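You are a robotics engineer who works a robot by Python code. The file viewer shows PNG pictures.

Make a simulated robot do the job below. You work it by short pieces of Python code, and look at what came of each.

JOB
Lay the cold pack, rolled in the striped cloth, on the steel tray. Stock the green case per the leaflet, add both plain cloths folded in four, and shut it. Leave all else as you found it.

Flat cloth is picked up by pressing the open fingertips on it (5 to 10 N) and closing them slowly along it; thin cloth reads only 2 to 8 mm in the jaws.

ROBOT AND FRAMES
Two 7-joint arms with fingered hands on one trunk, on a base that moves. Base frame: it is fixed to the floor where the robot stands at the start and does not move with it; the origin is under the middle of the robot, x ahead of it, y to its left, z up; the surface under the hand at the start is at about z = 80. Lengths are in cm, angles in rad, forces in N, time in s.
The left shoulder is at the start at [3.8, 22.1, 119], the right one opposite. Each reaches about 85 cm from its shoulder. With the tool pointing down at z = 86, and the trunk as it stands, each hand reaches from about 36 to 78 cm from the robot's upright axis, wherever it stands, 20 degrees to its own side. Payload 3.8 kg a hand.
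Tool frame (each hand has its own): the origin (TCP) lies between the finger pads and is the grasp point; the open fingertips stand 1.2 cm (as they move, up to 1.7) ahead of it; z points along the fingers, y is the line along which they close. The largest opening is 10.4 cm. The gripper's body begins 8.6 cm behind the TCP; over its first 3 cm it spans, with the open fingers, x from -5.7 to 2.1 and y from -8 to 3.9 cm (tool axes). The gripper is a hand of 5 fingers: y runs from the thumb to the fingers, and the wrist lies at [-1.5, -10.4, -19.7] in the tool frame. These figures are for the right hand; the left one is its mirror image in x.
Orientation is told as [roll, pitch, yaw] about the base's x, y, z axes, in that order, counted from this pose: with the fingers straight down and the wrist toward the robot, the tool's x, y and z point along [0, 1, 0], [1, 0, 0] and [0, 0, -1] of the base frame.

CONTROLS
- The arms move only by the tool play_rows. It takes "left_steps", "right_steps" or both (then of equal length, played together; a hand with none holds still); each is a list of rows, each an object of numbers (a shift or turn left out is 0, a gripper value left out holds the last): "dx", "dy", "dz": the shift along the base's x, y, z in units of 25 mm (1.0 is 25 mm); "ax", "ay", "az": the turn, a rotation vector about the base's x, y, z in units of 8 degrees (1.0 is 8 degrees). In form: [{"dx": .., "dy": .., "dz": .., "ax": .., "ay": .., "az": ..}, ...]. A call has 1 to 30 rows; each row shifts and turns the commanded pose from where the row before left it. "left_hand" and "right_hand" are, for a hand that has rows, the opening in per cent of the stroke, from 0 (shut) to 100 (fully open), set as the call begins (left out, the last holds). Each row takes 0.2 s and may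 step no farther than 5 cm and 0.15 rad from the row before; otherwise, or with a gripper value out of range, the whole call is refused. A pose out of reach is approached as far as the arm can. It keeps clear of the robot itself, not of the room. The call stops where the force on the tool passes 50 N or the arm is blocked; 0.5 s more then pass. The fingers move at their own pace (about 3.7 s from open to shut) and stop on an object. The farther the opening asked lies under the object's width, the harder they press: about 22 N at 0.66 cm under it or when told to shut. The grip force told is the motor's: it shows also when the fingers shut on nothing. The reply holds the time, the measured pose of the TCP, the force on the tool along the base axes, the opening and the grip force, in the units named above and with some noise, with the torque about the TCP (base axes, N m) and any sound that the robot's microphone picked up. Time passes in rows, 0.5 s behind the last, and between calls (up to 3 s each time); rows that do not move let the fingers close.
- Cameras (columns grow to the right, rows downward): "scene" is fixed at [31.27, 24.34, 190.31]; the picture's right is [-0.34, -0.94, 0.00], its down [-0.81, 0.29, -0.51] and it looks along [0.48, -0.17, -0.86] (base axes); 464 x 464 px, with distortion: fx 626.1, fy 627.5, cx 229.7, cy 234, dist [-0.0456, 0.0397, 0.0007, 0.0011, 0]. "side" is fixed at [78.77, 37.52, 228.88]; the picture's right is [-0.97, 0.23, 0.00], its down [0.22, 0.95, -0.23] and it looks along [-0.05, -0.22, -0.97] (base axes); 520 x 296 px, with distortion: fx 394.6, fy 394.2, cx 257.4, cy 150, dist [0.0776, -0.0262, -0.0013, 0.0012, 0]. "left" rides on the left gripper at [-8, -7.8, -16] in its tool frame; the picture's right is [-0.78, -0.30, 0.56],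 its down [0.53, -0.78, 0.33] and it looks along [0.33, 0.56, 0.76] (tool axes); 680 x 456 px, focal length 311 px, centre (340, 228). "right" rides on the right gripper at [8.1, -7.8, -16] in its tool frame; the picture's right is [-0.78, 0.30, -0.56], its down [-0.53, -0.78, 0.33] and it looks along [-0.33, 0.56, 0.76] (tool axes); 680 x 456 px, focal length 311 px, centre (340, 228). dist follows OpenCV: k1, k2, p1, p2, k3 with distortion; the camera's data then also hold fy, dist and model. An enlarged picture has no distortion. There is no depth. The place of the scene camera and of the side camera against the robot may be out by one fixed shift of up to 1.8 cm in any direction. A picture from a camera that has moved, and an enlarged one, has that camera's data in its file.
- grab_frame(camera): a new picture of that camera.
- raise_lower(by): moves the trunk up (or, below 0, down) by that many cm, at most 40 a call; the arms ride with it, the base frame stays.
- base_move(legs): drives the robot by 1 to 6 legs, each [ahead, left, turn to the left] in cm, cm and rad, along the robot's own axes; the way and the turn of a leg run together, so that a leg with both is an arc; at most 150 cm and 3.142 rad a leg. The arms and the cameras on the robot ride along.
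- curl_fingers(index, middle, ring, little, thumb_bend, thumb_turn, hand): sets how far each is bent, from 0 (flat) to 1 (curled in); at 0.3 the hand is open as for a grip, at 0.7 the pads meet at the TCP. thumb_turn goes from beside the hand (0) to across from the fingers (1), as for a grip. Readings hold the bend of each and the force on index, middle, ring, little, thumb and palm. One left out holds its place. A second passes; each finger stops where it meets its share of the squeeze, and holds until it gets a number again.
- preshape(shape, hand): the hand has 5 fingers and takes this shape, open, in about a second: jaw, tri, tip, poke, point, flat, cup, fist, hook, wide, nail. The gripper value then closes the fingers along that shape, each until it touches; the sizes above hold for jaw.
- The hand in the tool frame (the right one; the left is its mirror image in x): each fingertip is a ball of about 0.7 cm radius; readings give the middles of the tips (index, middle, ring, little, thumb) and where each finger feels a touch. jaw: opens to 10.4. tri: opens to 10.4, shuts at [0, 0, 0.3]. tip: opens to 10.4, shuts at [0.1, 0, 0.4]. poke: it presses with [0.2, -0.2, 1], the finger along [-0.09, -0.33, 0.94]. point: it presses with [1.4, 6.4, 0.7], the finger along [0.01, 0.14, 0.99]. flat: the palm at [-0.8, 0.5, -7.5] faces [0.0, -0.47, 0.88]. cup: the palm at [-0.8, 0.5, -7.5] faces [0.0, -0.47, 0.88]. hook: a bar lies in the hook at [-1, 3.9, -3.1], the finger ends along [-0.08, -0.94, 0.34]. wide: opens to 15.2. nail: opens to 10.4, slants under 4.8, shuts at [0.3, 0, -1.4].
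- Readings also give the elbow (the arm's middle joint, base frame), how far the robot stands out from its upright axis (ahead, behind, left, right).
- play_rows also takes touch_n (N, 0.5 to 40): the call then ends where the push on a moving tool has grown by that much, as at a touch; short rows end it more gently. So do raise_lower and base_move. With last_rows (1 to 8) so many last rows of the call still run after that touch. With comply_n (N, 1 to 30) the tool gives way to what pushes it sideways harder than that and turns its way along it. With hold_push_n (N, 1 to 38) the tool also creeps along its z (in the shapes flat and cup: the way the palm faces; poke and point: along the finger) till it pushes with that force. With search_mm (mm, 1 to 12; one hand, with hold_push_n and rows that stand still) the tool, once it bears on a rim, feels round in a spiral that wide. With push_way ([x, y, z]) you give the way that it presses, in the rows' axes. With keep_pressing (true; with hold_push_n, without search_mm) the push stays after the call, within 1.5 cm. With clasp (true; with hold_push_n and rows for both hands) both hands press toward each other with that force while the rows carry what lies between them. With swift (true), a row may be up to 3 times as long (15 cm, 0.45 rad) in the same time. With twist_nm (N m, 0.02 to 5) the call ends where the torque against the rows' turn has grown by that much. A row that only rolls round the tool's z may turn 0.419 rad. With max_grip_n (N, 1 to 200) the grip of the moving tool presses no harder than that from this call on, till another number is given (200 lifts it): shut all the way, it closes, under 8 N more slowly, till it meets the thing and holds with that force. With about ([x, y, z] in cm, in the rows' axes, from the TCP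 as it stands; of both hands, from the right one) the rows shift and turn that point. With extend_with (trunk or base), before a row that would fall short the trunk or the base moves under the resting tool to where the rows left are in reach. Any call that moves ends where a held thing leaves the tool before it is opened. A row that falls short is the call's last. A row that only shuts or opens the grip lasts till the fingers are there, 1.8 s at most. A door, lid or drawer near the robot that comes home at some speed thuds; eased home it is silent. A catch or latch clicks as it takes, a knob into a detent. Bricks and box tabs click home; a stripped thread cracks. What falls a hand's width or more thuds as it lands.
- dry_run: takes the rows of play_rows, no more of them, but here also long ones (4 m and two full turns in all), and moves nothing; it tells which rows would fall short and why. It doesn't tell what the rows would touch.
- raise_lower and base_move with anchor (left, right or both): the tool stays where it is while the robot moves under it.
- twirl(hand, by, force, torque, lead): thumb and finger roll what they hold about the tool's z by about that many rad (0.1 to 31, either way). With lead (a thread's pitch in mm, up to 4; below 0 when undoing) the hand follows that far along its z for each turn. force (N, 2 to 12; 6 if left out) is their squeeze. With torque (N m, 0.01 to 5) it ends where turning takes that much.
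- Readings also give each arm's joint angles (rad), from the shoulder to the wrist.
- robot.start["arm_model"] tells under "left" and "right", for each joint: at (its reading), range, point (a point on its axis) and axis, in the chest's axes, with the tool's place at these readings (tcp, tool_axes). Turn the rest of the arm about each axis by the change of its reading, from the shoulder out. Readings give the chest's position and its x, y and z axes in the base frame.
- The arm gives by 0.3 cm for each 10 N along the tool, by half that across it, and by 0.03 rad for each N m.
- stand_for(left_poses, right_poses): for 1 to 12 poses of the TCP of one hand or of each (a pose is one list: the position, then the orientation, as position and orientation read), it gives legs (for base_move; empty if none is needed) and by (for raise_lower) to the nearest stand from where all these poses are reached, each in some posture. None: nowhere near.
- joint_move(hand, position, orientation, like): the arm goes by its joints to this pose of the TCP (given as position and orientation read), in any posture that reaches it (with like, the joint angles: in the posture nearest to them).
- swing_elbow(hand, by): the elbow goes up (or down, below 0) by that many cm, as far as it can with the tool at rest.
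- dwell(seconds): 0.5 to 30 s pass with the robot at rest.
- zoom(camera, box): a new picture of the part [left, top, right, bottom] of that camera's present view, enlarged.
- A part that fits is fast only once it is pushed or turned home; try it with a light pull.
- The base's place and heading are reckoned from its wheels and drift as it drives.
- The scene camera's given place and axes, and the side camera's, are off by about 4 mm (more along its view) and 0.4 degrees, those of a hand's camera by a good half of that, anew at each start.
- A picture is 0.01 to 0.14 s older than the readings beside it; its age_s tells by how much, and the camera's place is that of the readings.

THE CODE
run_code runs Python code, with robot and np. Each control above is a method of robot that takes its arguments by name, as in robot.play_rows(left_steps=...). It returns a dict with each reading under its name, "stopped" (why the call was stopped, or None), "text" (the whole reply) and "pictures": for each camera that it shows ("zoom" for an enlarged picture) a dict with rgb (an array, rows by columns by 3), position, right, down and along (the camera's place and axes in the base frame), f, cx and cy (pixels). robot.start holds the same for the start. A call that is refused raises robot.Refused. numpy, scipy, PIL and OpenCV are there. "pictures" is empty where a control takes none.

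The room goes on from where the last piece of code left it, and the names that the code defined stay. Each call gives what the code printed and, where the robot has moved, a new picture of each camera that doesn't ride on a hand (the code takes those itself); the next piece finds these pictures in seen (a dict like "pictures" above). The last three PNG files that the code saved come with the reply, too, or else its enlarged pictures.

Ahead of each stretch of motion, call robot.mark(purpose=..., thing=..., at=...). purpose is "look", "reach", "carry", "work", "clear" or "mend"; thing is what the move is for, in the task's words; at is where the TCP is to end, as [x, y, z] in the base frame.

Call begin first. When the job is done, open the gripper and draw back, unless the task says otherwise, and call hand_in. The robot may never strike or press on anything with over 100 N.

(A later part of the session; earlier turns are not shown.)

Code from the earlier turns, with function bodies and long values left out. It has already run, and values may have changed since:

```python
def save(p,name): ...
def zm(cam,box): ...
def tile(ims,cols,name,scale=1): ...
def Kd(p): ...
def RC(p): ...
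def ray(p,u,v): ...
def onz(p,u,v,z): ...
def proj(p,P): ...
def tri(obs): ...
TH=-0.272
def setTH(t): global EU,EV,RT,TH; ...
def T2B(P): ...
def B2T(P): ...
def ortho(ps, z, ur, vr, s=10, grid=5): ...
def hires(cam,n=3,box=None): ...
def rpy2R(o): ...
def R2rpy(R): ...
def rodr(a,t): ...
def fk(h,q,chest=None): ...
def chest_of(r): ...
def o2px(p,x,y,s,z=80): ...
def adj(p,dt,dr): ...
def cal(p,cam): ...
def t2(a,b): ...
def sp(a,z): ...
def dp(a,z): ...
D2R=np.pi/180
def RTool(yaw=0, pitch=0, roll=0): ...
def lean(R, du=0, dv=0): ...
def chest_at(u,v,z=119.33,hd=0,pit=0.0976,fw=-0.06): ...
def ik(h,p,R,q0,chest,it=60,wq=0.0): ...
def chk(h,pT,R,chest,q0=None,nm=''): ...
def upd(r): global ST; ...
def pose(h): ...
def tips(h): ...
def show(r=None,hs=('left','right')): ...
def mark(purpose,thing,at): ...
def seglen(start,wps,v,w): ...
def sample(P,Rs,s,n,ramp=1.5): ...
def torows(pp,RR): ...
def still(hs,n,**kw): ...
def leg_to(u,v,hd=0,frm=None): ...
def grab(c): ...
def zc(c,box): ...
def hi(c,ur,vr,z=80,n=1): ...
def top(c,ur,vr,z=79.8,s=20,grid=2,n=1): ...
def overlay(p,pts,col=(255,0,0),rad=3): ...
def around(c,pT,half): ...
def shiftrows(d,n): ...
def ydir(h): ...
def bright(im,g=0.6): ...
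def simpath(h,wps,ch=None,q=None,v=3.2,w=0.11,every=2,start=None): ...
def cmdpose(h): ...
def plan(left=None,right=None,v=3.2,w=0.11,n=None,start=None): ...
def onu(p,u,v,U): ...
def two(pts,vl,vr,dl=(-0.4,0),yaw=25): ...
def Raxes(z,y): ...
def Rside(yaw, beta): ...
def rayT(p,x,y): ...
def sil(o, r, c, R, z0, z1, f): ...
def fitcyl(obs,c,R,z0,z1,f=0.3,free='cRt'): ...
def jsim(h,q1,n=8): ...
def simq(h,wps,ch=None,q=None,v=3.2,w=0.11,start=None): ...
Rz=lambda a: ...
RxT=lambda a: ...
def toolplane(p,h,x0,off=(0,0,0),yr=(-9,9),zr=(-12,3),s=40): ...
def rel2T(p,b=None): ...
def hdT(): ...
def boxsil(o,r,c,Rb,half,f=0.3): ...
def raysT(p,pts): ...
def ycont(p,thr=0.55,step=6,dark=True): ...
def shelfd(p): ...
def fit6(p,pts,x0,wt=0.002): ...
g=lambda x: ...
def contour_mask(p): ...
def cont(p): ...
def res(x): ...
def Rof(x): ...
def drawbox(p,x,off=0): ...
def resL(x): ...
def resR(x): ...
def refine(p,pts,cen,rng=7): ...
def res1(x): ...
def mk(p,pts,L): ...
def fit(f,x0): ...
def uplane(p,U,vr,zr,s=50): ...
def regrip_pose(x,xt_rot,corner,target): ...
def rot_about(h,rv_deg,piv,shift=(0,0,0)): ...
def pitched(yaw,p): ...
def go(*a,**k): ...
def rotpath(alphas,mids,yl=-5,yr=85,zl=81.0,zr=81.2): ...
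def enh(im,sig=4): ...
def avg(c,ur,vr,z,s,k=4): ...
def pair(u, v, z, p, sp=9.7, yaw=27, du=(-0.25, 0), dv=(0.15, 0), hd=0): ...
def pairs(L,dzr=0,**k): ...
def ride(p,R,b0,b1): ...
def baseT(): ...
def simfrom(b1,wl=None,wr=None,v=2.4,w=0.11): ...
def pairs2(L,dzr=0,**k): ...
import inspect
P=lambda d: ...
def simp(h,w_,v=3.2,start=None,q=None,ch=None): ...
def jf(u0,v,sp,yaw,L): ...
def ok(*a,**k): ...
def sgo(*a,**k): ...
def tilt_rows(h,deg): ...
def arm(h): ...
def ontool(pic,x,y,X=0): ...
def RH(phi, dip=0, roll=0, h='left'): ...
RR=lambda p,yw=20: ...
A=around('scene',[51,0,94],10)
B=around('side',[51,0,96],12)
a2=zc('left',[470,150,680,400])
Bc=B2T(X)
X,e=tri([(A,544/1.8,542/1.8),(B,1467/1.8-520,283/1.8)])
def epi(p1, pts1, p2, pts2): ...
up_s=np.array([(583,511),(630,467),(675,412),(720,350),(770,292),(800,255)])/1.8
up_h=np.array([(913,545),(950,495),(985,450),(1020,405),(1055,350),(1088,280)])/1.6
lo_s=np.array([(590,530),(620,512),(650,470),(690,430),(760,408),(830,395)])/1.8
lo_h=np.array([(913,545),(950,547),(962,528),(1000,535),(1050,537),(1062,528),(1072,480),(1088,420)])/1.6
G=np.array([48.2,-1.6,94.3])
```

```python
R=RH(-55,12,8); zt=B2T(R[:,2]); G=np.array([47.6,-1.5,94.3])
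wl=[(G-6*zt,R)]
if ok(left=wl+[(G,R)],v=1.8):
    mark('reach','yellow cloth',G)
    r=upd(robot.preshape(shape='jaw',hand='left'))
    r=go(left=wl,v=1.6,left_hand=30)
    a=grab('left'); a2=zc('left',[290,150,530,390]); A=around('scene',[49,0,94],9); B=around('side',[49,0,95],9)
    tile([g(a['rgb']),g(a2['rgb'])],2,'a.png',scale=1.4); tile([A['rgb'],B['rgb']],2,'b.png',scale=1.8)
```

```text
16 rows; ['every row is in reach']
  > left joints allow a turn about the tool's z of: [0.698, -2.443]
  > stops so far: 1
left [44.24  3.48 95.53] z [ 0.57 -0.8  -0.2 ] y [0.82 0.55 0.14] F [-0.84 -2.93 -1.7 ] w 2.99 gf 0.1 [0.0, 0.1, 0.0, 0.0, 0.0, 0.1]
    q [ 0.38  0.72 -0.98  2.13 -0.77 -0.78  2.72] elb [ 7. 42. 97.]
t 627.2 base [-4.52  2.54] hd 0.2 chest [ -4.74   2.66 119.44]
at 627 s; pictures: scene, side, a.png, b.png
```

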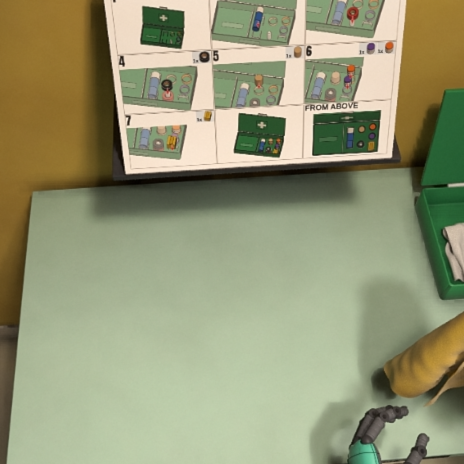

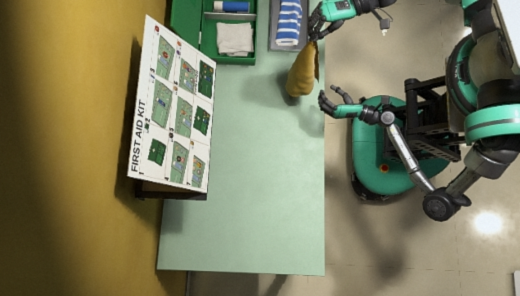

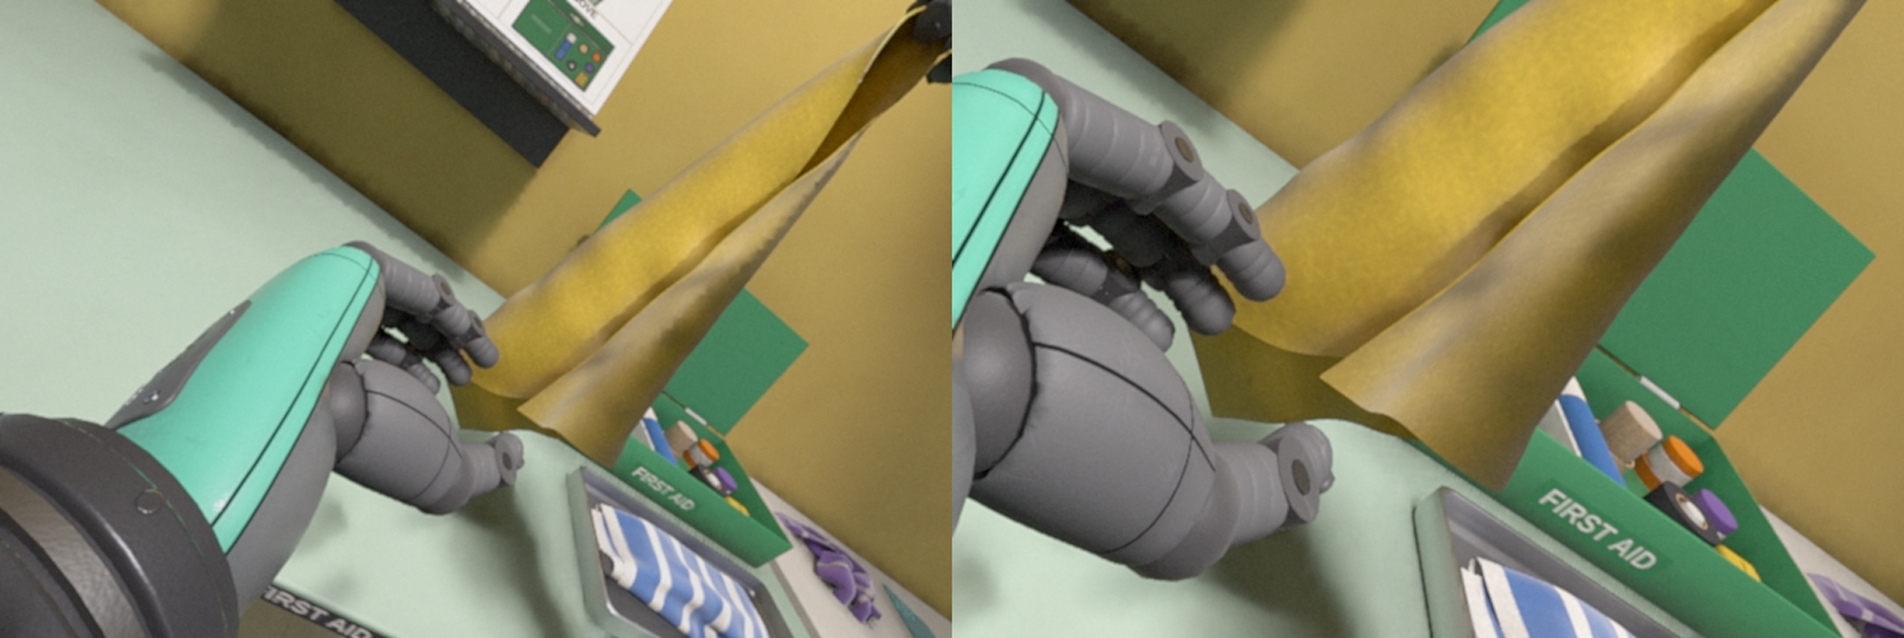

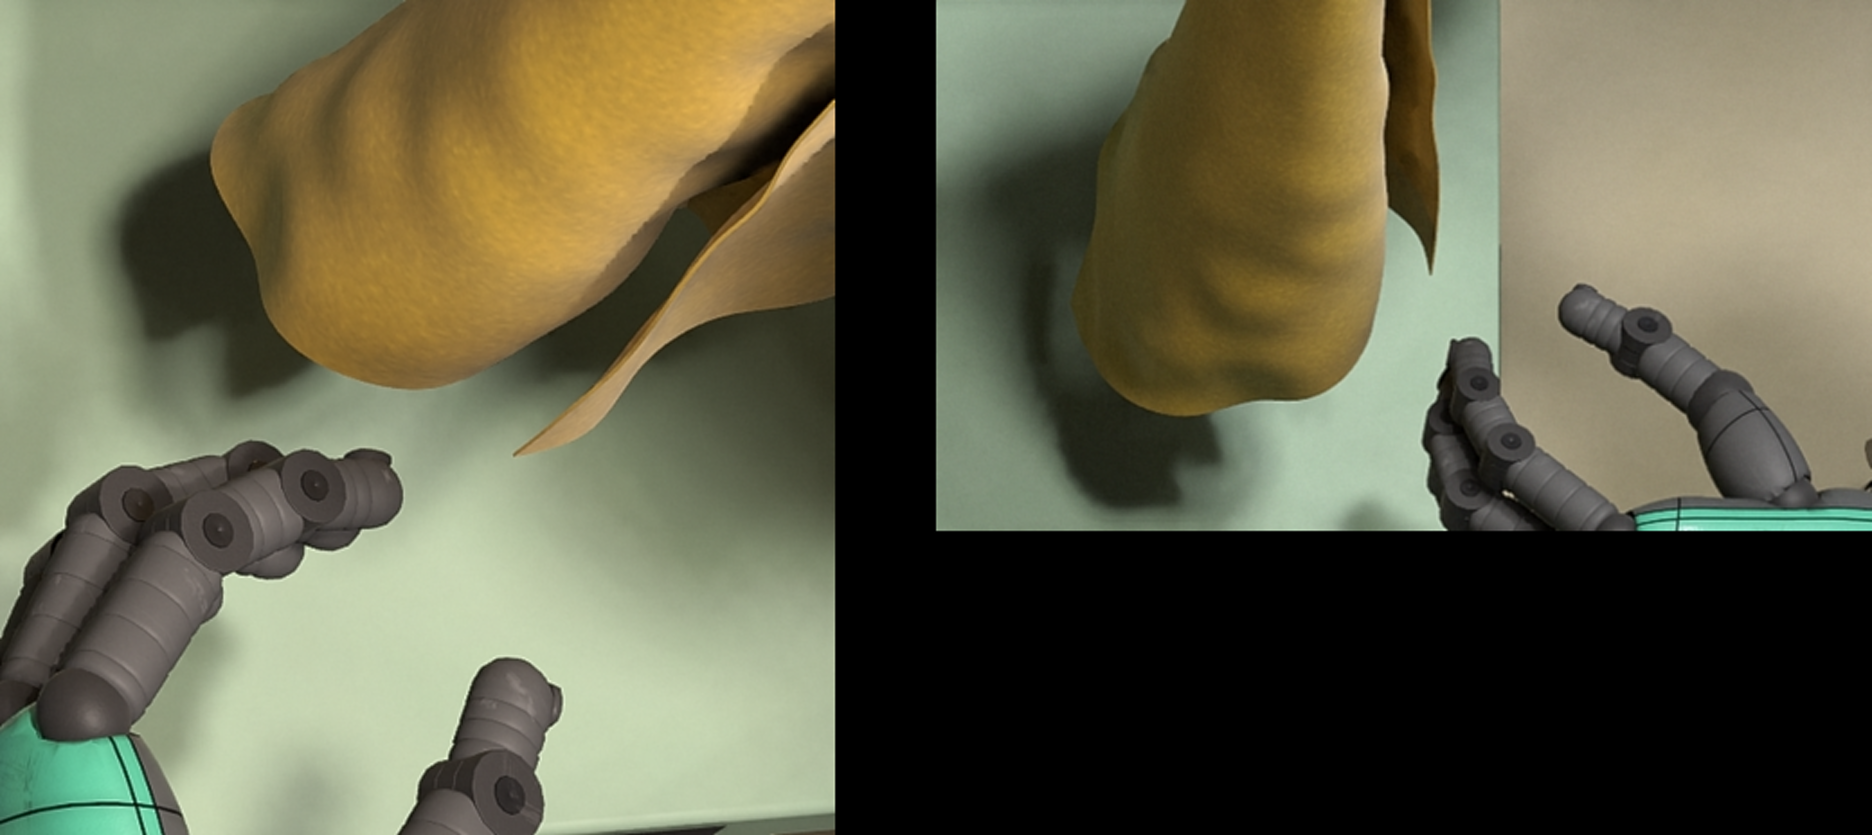

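```python
tp=tips('left')
Xi,e1=tri([(A,366/1.8,490/1.8),(B,1472/1.8-520,360/1.8)]); Xt,e2=tri([(A,508/1.8,693/1.8),(B,1582/1.8-520,310/1.8)])
Xb,e3=tri([(A,514/1.8,456/1.8),(B,1431/1.8-520,274/1.8)])
off=((B2T(Xi)-tp[0])+(B2T(Xt)-tp[4]))/2; print('off',B2T(Xi)-tp[0],B2T(Xt)-tp[4],e1,e2,e3)
Bt=B2T(Xb)-off; p,R=pose('left'); Rt=np.array([B2T(R[:,i]) for i in range(3)]).T
print('B told',Bt,'tool',Rt.T@(Bt-p))
def raytool(x,y):
    o,r=rayT(a2,x/1.4-680,y/1.4); return Rt.T@(o-p),Rt.T@r
o,r=raytool(1321,376); bt=Rt.T@(Bt-p); s=(bt-o)@r; bb=o+s*r; print('on hand ray',bb,np.linalg.norm(bb-bt))
# flap plane through B, 10 deg more to the right than the tool's z
n=np.array([0,np.cos(12*D2R),np.sin(12*D2R)])
for xy in [(1400,325),(1480,262),(1385,413),(1450,455)]:
    o,r=raytool(*xy); print((o+r*((bb-o)@n)/(r@n)-bb).round(1))
```

```text
off [ 0.73 -0.45  0.29] [ 0.82 -0.37  0.48] [0.12, 0.12] [0.05, 0.05] [0.06, 0.06]
B told [47.29  0.38 94.04] tool [0.67 0.6  4.51]
on hand ray [0.59 0.75 4.48] 0.17269453840279378
[-2.8  0.  -0.2]
[-5.5  0.2 -0.8]
[-0.2 -0.7  3.3]
[-0.2 -1.6  7.6]
at 627 s; pictures: none, as the robot has not moved
```

```python
r=sgo(left=[(p+Rt@np.array([-0.6,0.3,3.0]),R),(p+Rt@np.array([-0.75,0.15,5.5]),R)],v=1.2)
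a2=zc('left',[290,200,470,380]); im1=g(a2['rgb'])
A=around('scene',[49,0,94],7)
tile([im1,A['rgb']],2,'a.png',scale=1.4)
```

```text
7 rows; ['every row is in reach']
  > left joints allow a turn about the tool's z of: [0.698, -2.443]
  > stops so far: 1
left [47.47 -1.12 95.18] z [ 0.57 -0.8  -0.2 ] y [0.82 0.55 0.14] F [-0.87 -2.84 -1.5 ] w 2.99 gf 0.1 [0.0, 0.0, 0.0, 0.0, 0.1, 0.0]
    q [ 0.46  0.53 -1.    1.96 -0.74 -0.77  2.65] elb [10. 37. 95.]
t 629.2 base [-4.52  2.54] hd 0.2 chest [ -4.74   2.66 119.44]
at 629 s; pictures: scene, side, a.png
```

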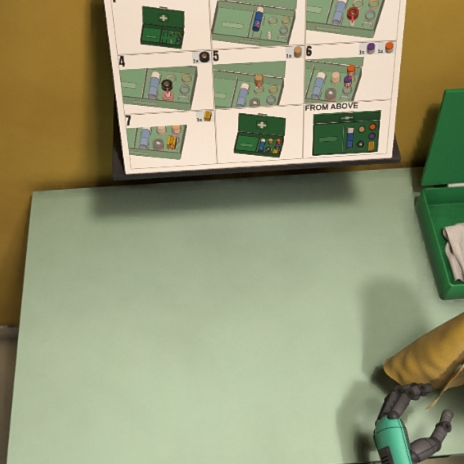

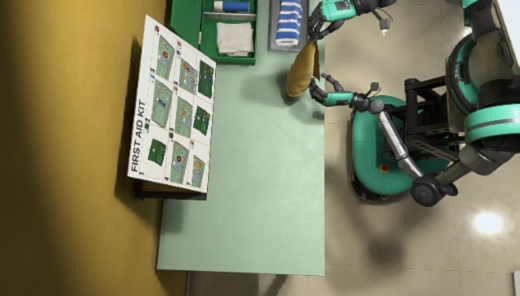

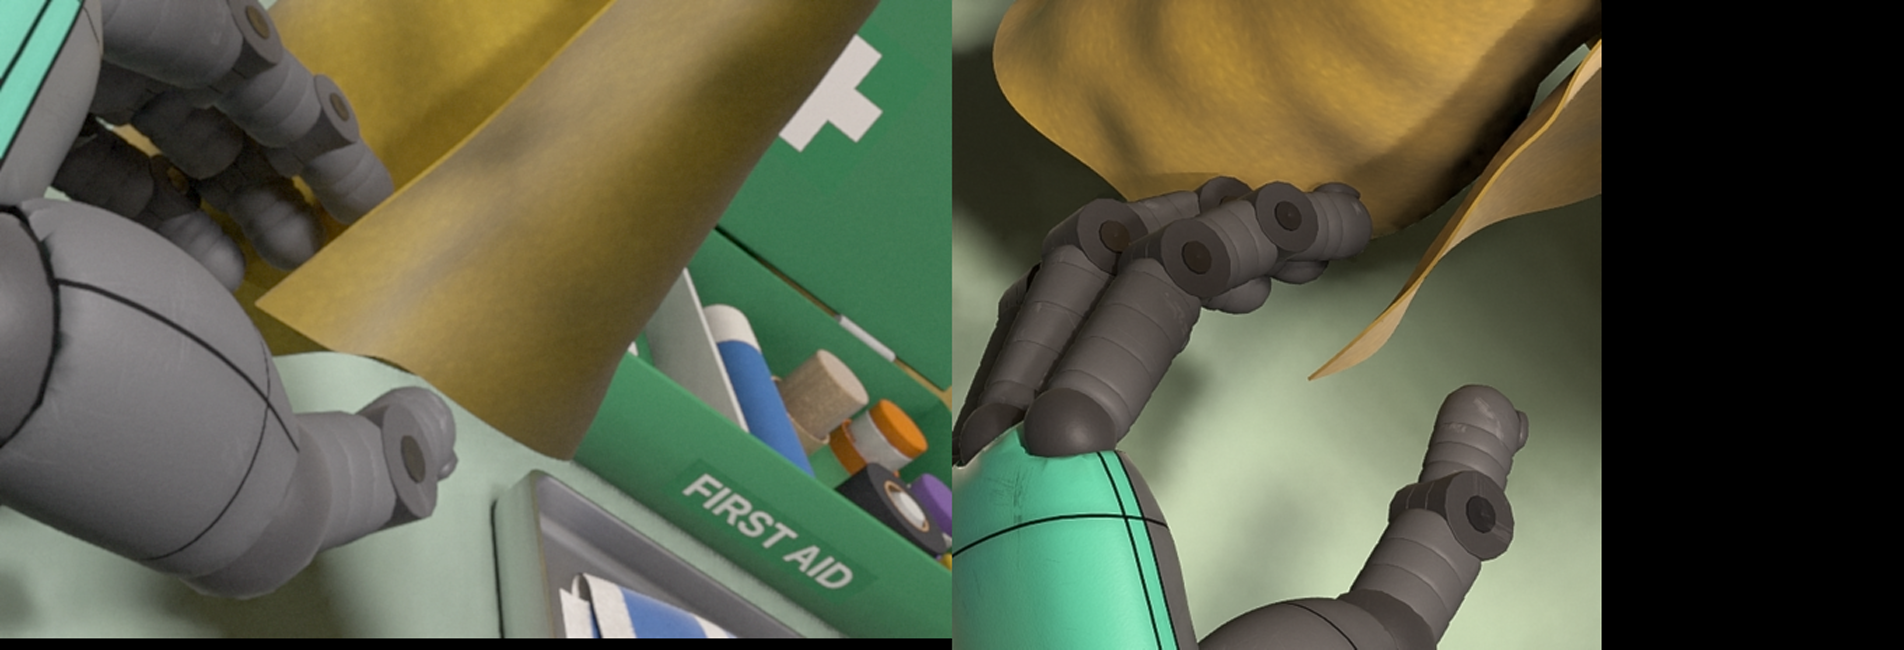

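```python
r=upd(robot.play_rows(left_steps=[{'dx':0}]*7,left_hand=0,max_grip_n=18)); show(r,['left'])
a2=zc('left',[290,200,470,380]); im1=g(a2['rgb'])
RL=lambda p,yw=18:lean(RTool(-yw,80),du=p-80)
wl=[([48,6,98],RH(-48,22,28)),([49.5,14,104],RH(-38,35,55)),([51,18,112],RL(42))]
wr=[([53,-3.5,119.5],RR(32)),([52.5,-4.5,118],RR(30)),([51.3,-6,112],RR(28))]
simp('left',wl,v=2.0); simp('right',wr,v=2.0); ok(wl,wr,v=2.0)
tile([im1,around('scene',[49,0,94],7)['rgb']],2,'a.png',scale=1.4)
```

```text
> left joints allow a turn about the tool's z of: [0.698, -2.443]
  > stops so far: 1
left [47.47 -1.1  95.2 ] z [ 0.57 -0.8  -0.2 ] y [0.82 0.55 0.14] F [-0.75 -2.91  0.  ] w 0.0 gf 17.7 [0.0, 0.0, 0.0, 0.1, 0.1, 0.0]
    q [ 0.46  0.53 -1.    1.96 -0.74 -0.77  2.65] elb [10. 37. 95.]
t 632.8 base [-4.52  2.54] hd 0.2 chest [ -4.74   2.65 119.44]
left n 16 end [ 1.19  1.23 -1.07  2.26  0.3  -0.76  1.39] E 0.00 dq 0.14 mg [1.61 0.93 1.49 0.24 2.12 1.21 0.35] j6 -0.80..-0.71 wr [ 31.2  26.  118.7] elb [ 11.  51. 115.]
right n 7 end [ 0.92  0.7  -0.61  2.13  0.55 -1.21  0.91] E 0.00 dq 0.05 mg [1.82 0.96 1.92 0.38 2.28 0.69 2.09] j6 -1.32..-1.21 wr [ 33.9 -14.7 123.1] elb [ 18. -37. 105.]
15 rows; ['every row is in reach']
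at 633 s; pictures: scene, side, a.png
```

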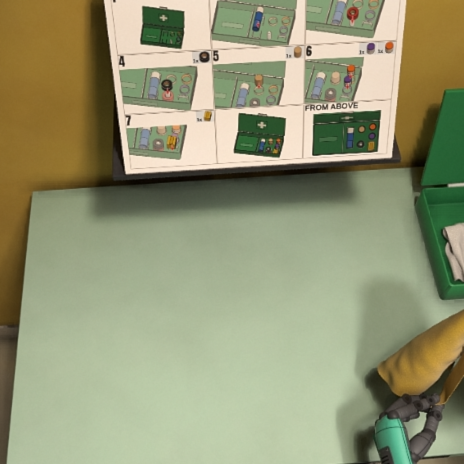

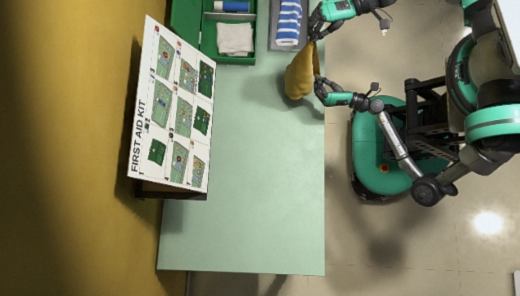

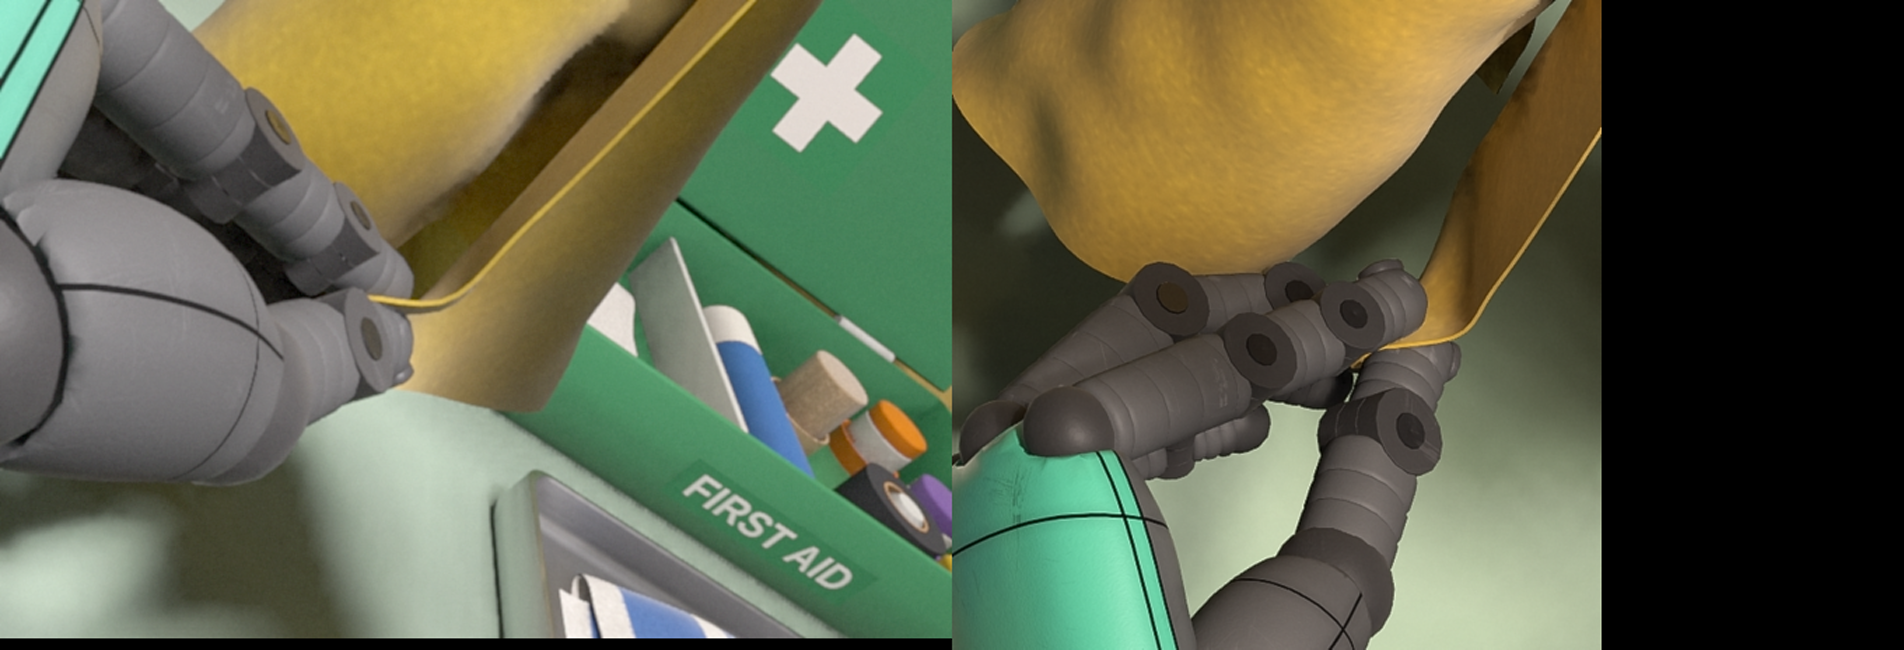

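```python
wr=[([53,-3.5,119.3],RTool(14,31)),([52.5,-4.5,117.5],RTool(3,28)),([51.5,-6,112],RTool(-15,25))]
o=plan(wl,wr,2.0,0.11); print(np.linalg.norm(o['left'][0]-o['right'][0],axis=1).round(1))
simp('right',wr,v=2.0)
if np.linalg.norm(o['left'][0]-o['right'][0],axis=1)[1:].max()<25.5:
    mark('work','yellow cloth',[51,18,112])
    r=sgo(wl,wr,v=2.0)
    a=grab('left'); b=grab('right')
    tile([g(a['rgb']),g(b['rgb'])],2,'a.png',scale=1.3)
    tile([around('scene',[54,5,95],22)['rgb'],around('side',[54,5,95],22)['rgb']],2,'b.png',scale=1.5)
```

```text
[25.4 25.2 24.8 24.4 24.  23.7 23.5 23.4 23.2 23.2 23.1 22.9 22.9 23.1 23.7 24. ]
right n 10 end [ 1.24  0.45 -0.94  1.98  0.19 -1.84  1.1 ] E 0.00 dq 0.09 mg [1.69 0.85 1.63 0.5  2.31 0.17 1.9 ] j6 -1.84..-1.32 wr [ 33.9  -2.8 125.5] elb [ 25. -30. 109.]
15 rows; ['every row is in reach']
  > left joints allow a turn about the tool's z of: [0.524, -2.094]
  > right joints allow a turn about the tool's z of: [1.571, -4.189]
  > stops so far: 1
left [ 50.96  18.   111.96] z [ 0.63 -0.3  -0.71] y [ 0.74 -0.05  0.67] F [-0.31 -1.85 -1.5 ] w 0.0 gf 17.9 [0.0, 0.1, 0.0, 0.1, 0.0, 0.0]
    q [ 1.19  1.23 -1.07  2.26  0.3  -0.77  1.39] elb [ 11.  51. 115.]
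right [ 51.53  -5.95 112.04] z [ 0.41 -0.11 -0.91] y [ 0.88 -0.23  0.42] F [-0.03  1.24  0.2 ] w 0.0 gf 18.1 [0.1, 0.1, 0.1, 0.1, 0.1, 0.0]
    q [ 1.24  0.45 -0.94  1.98  0.2  -1.84  1.11] elb [ 25. -30. 109.]
t 636.6 base [-4.52  2.54] hd 0.2 chest [ -4.75   2.68 119.49]
at 638 s; pictures: scene, side, a.png, b.png
```

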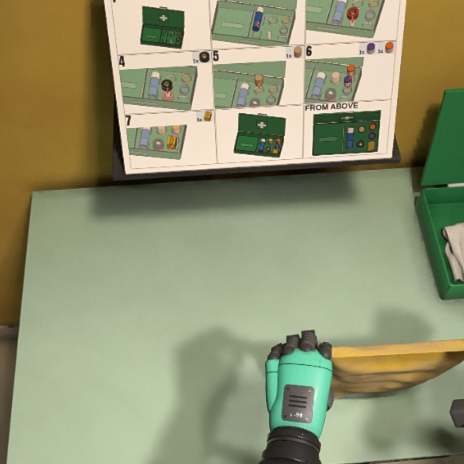

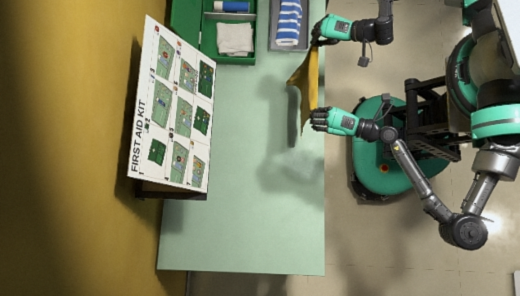

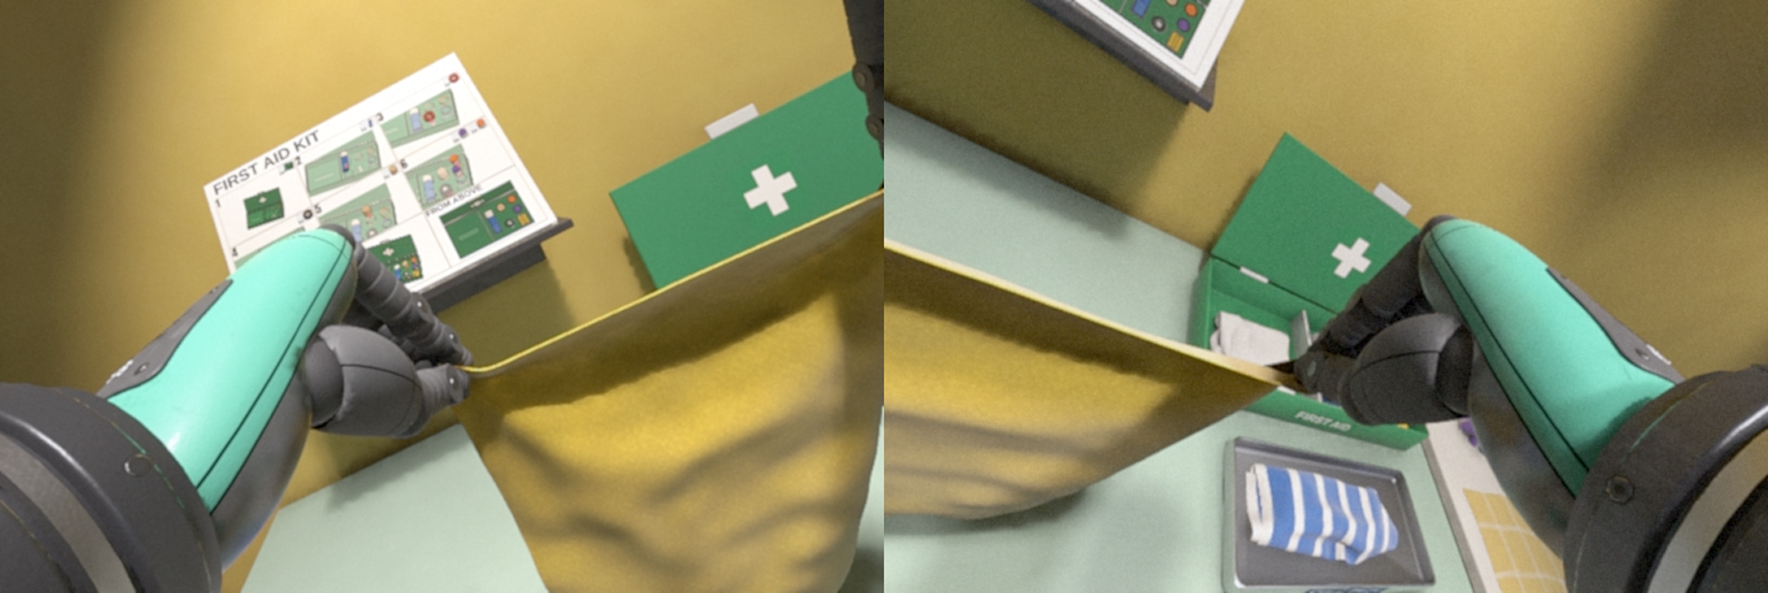

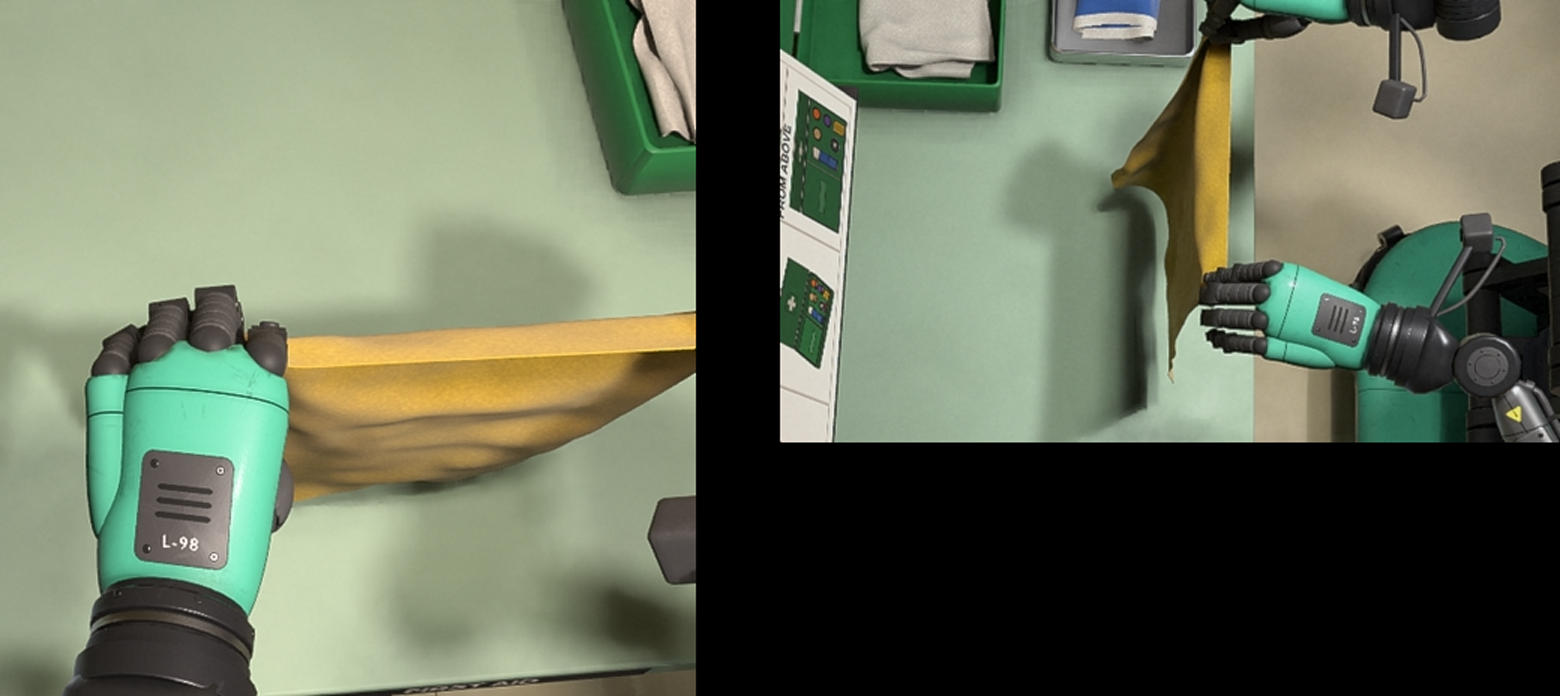

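```python
B=around('side',[54,-3,98],13); b=zc('right',[220,210,400,350])
tile([B['rgb'],g(b['rgb'])],2,'a.png',scale=1.45)
for z in (84,86,88): print(z,B2T(onz(around('side',[54,5,95],22),1114/1.5-520,183/1.5,z)),B2T(onz(around('side',[54,5,95],22),1171/1.5-520,381/1.5,z)))
```

```text
84 [58.98 -3.28 84.  ] [52.58 18.18 84.  ]
86 [59.09 -2.44 86.  ] [52.78 18.71 86.  ]
88 [59.2 -1.6 88. ] [52.98 19.25 88.  ]
at 641 s; pictures: a.png
```

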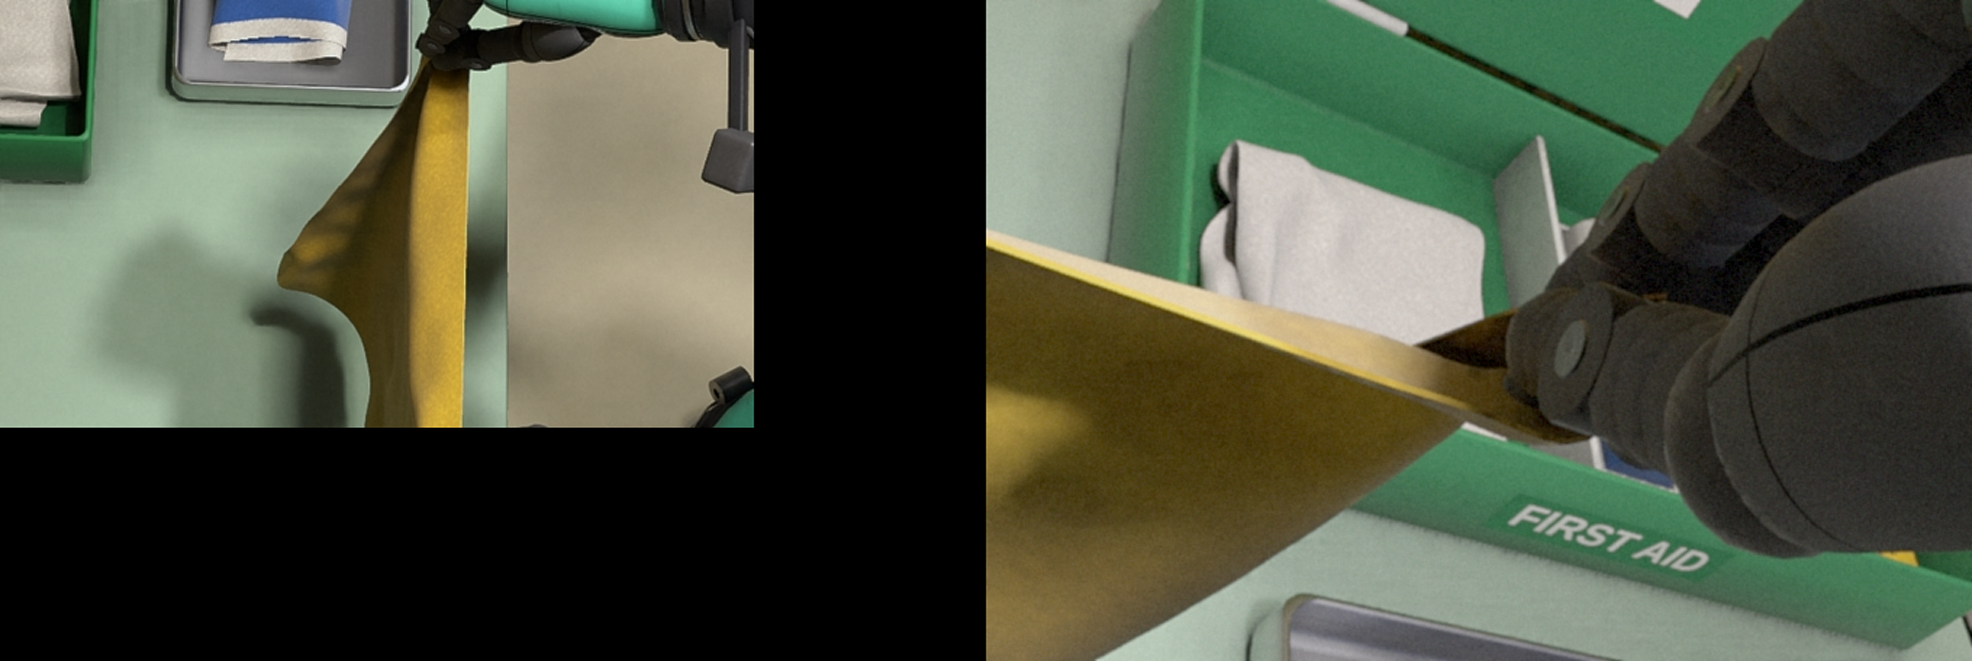

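```python
RT=lambda yw,du,dv=0:lean(RTool(yw,0),du=du,dv=dv)
u0=62.5
LJ=[(u0-3,110.5,36),(u0-1.8,107,32),(u0-7,101.7,28),(u0-12.5,96,24),(u0-17.5,90.6,20),(u0-14,90.6,16),(u0-10,89.8,13),(u0-6.5,87.5,11),(u0-3.8,84.6,10),(u0-2.5,82.5,10)]
for yw,dv in ((-55,10),(-65,15)):
    wl=[([u-0.3,18,z],RT(-15,p,-8)) for u,z,p in LJ]
    wr=[([u,-5.8,z],RT(yw,max(p,20),dv)) for u,z,p in LJ]
    Q,PP=simp('left',wl,v=2); Q,PP=simp('right',wr,v=2); ok(wl,wr,v=3)
print(B2T(pose('left')[1][:,2]),B2T(wl[0][1][:,2]),B2T(wr[0][1][:,2]))
```

```text
Traceback (most recent call last):
  File "code32", line 8, in plan
    return _plan(left,right,v,w,n,start or {h:cmdpose(h) for h in('left','right')})
                                              ~~~~~~~^^^
  File "code32", line 3, in cmdpose
    p,R=pose(h); F=B2T(ST[h+'_contact_force'])
        ~~~~^^^
  File "code12", line 8, in pose
    def pose(h): return B2T(ST[h+'_position']),rpy2R(ST[h+'_orientation'])
                        ~~~^^^^^^^^^^^^^^^^^^^
  File "code5", line 8, in B2T
    def B2T(P): return np.array(P,float)@RT
                       ~~~~~~~~~~~~~~~~~^~~
ValueError: matmul: Input operand 1 does not have enough dimensions (has 0, gufunc core with signature (n?,k),(k,m?)->(n?,m?) requires 1)
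at 641 s; pictures: none, as the robot has not moved
```

```python
RT=rodr(np.array([0,0,1.]),TH); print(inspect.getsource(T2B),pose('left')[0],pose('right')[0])
Rdn=lambda yw,du,dv=0:lean(RTool(yw,0),du=du,dv=dv)
u0=62.5
LJ=[(u0-3,110.5,36),(u0-1.8,107,32),(u0-7,101.7,28),(u0-12.5,96,24),(u0-17.5,90.6,20),(u0-14,90.6,16),(u0-10,89.8,13),(u0-6.5,87.5,11),(u0-3.8,84.6,10),(u0-2.5,82.5,10)]
for yw,dv in ((-55,10),(-65,15)):
    wl=[([u-0.3,18,z],Rdn(-15,p,-8)) for u,z,p in LJ]
    wr=[([u,-5.8,z],Rdn(yw,max(p,20),dv)) for u,z,p in LJ]
    Q,PP=simp('left',wl,v=2); Q,PP=simp('right',wr,v=2); ok(wl,wr,v=3)
print(B2T(pose('left')[1][:,2]),B2T(wl[0][1][:,2]),B2T(wr[0][1][:,2]))
```

```text
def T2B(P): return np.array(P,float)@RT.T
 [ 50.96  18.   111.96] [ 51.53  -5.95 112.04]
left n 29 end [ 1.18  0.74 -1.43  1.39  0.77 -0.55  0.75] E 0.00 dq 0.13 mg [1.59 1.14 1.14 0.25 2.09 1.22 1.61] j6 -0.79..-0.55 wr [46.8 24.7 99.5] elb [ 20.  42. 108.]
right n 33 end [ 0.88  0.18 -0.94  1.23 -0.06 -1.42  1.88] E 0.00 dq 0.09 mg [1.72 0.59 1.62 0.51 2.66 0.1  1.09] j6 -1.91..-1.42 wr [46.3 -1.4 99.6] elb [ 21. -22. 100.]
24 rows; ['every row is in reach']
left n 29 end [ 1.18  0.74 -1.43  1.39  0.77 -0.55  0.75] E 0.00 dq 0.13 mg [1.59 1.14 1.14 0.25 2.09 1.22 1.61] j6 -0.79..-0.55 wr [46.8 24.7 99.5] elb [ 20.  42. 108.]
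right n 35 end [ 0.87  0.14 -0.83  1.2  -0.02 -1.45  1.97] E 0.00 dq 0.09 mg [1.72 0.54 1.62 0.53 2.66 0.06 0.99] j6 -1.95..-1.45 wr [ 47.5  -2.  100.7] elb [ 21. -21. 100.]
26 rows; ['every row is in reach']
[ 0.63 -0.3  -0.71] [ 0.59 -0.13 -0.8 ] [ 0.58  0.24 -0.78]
at 641 s; pictures: scene, side
```

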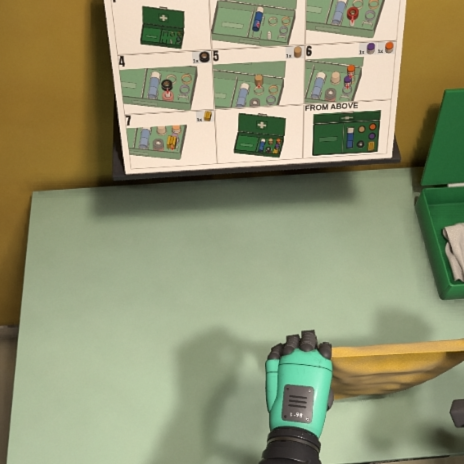

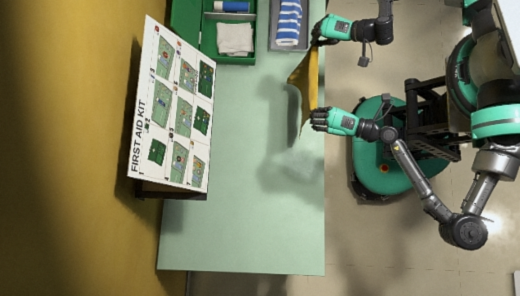

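```python
wl=[([u-0.3,18,z],Rdn(-15,p,-10)) for u,z,p in LJ]
wr=[([u,-5.7,z],Rdn(-65,max(p,20),15)) for u,z,p in LJ]
mark('work','yellow cloth',[59.5,6,110.5])
r=sgo(wl[:1],wr[:1],v=1.2,w=0.1)
a=grab('left'); b=grab('right')
tile([g(a['rgb']),g(b['rgb'])],2,'a.png',scale=1.3)
A=around('scene',[62,5,95],22); B=around('side',[62,5,95],22)
tile([A['rgb'],B['rgb']],2,'b.png',scale=1.5)
```

```text
12 rows; ['every row is in reach']
  > left joints allow a turn about the tool's z of: [0.349, -2.443]
  > right joints allow a turn about the tool's z of: [0.349, -1.92]
  > stops so far: 1
left [ 59.23  17.96 110.5 ] z [ 0.59 -0.16 -0.79] y [ 0.77 -0.21  0.61] F [-0.35 -0.62 -0.9 ] w 0.0 gf 17.9 [0.1, 0.0, 0.1, 0.0, 0.0, 0.1]
    q [ 1.35  0.99 -1.17  1.91  0.51 -0.75  0.97] elb [ 17.  48. 114.]
right [ 59.56  -5.71 110.49] z [ 0.58  0.24 -0.78] y [ 0.41 -0.91  0.03] F [-0.05  0.19  0.5 ] w 0.0 gf 17.9 [0.0, 0.0, 0.0, 0.1, 0.0, 0.0]
    q [ 1.13  0.17 -0.72  1.6  -0.04 -1.85  1.87] elb [ 25. -22. 106.]
t 643.8 base [-4.52  2.54] hd 0.2 chest [ -4.74   2.67 119.47]
at 645 s; pictures: scene, side, a.png, b.png
```

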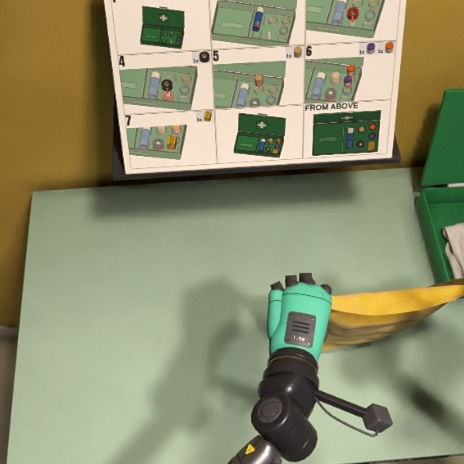

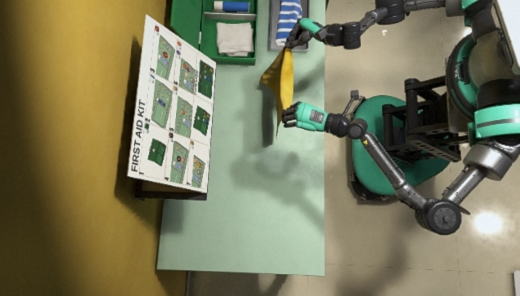

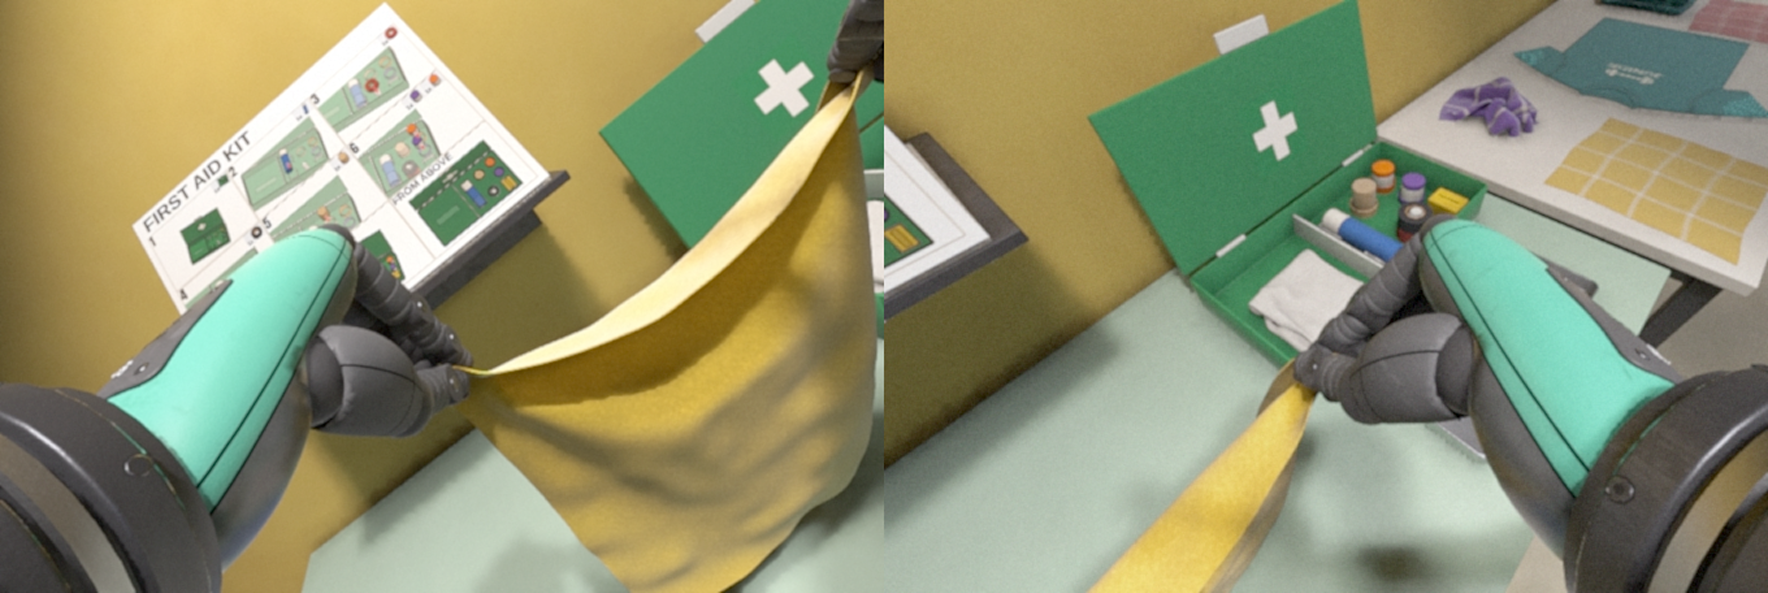

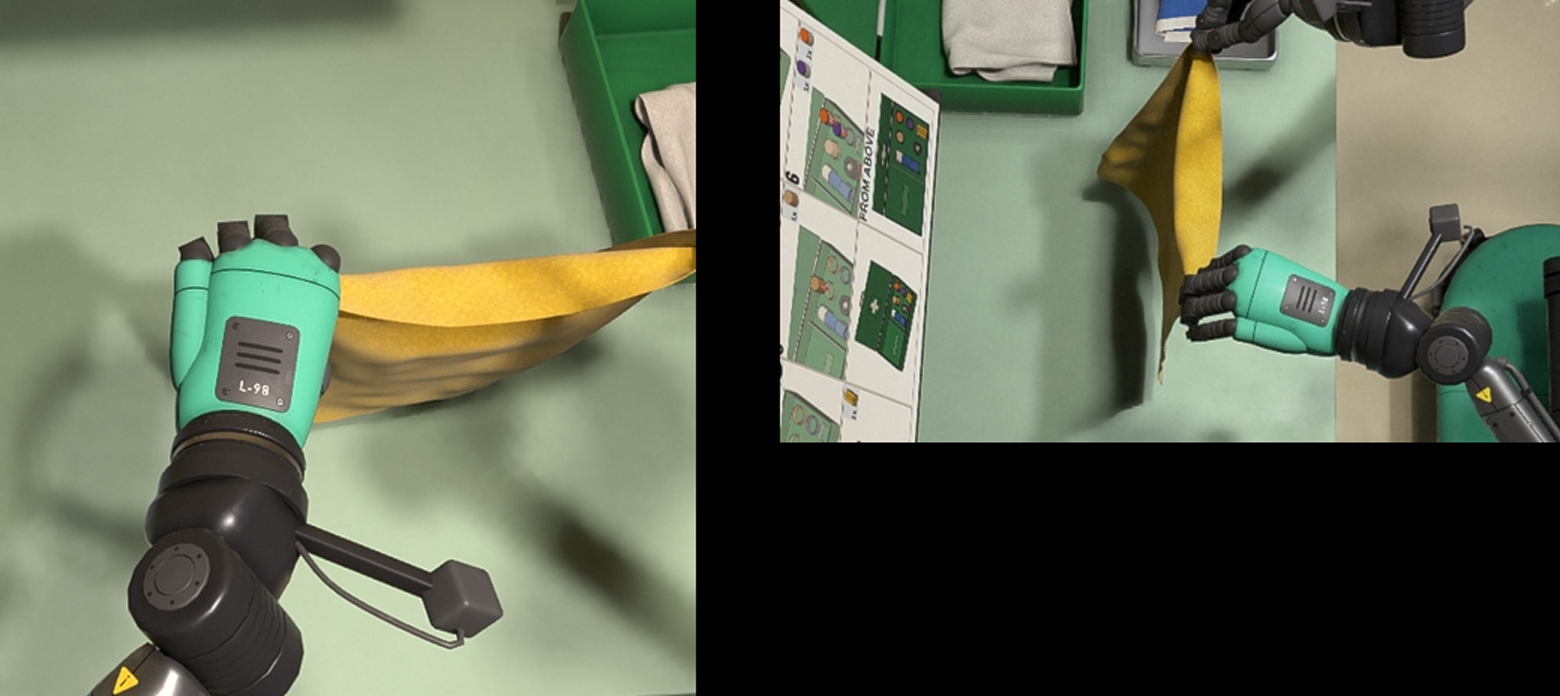

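```python
LJ=[(60.3,107,32),(55.5,101.7,28),(50,96,24),(45,90.6,20)]
wl=[([u-0.3,18,z],Rdn(-15,p,-10)) for u,z,p in LJ]
wr=[([u,-6.7,z],Rdn(-65,max(p,20),15)) for u,z,p in LJ]
mark('work','yellow cloth',[45,6,90.6])
r=sgo(wl,wr,v=1.6)
a=grab('left'); b=grab('right')
tile([g(a['rgb']),g(b['rgb'])],2,'a.png',scale=1.3)
tile([top('scene',(40,74),(-14,24),s=22,grid=2),top('side',(40,74),(-14,24),s=22,grid=2)],2,'b.png')
```

```text
18 rows; ['every row is in reach']
  > left joints allow a turn about the tool's z of: [0.524, -2.094]
  > right joints allow a turn about the tool's z of: [0.349, -2.094]
  > stops so far: 1
left [44.68 18.03 90.62] z [ 0.35 -0.16 -0.92] y [ 0.9  -0.22  0.38] F [ 0.34 -0.11 -0.4 ] w 0.0 gf 18.4 [0.0, 0.1, 0.0, 0.0, 0.1, 0.0]
    q [ 0.98  1.21 -1.31  2.23  0.19 -0.76  1.29] elb [ 10.  51. 111.]
right [44.99 -6.73 90.69] z [ 0.34  0.25 -0.91] y [ 0.43 -0.9  -0.09] F [ 0.32 -0.02  0.1 ] w 0.0 gf 17.8 [0.1, 0.0, 0.1, 0.0, 0.1, 0.0]
    q [ 0.63  0.36 -0.81  2.   -0.04 -1.94  1.99] elb [ 15. -28.  96.]
t 649.1 base [-4.52  2.54] hd 0.2 chest [ -4.72   2.67 119.39]
at 649 s; pictures: scene, side, a.png, b.png
```

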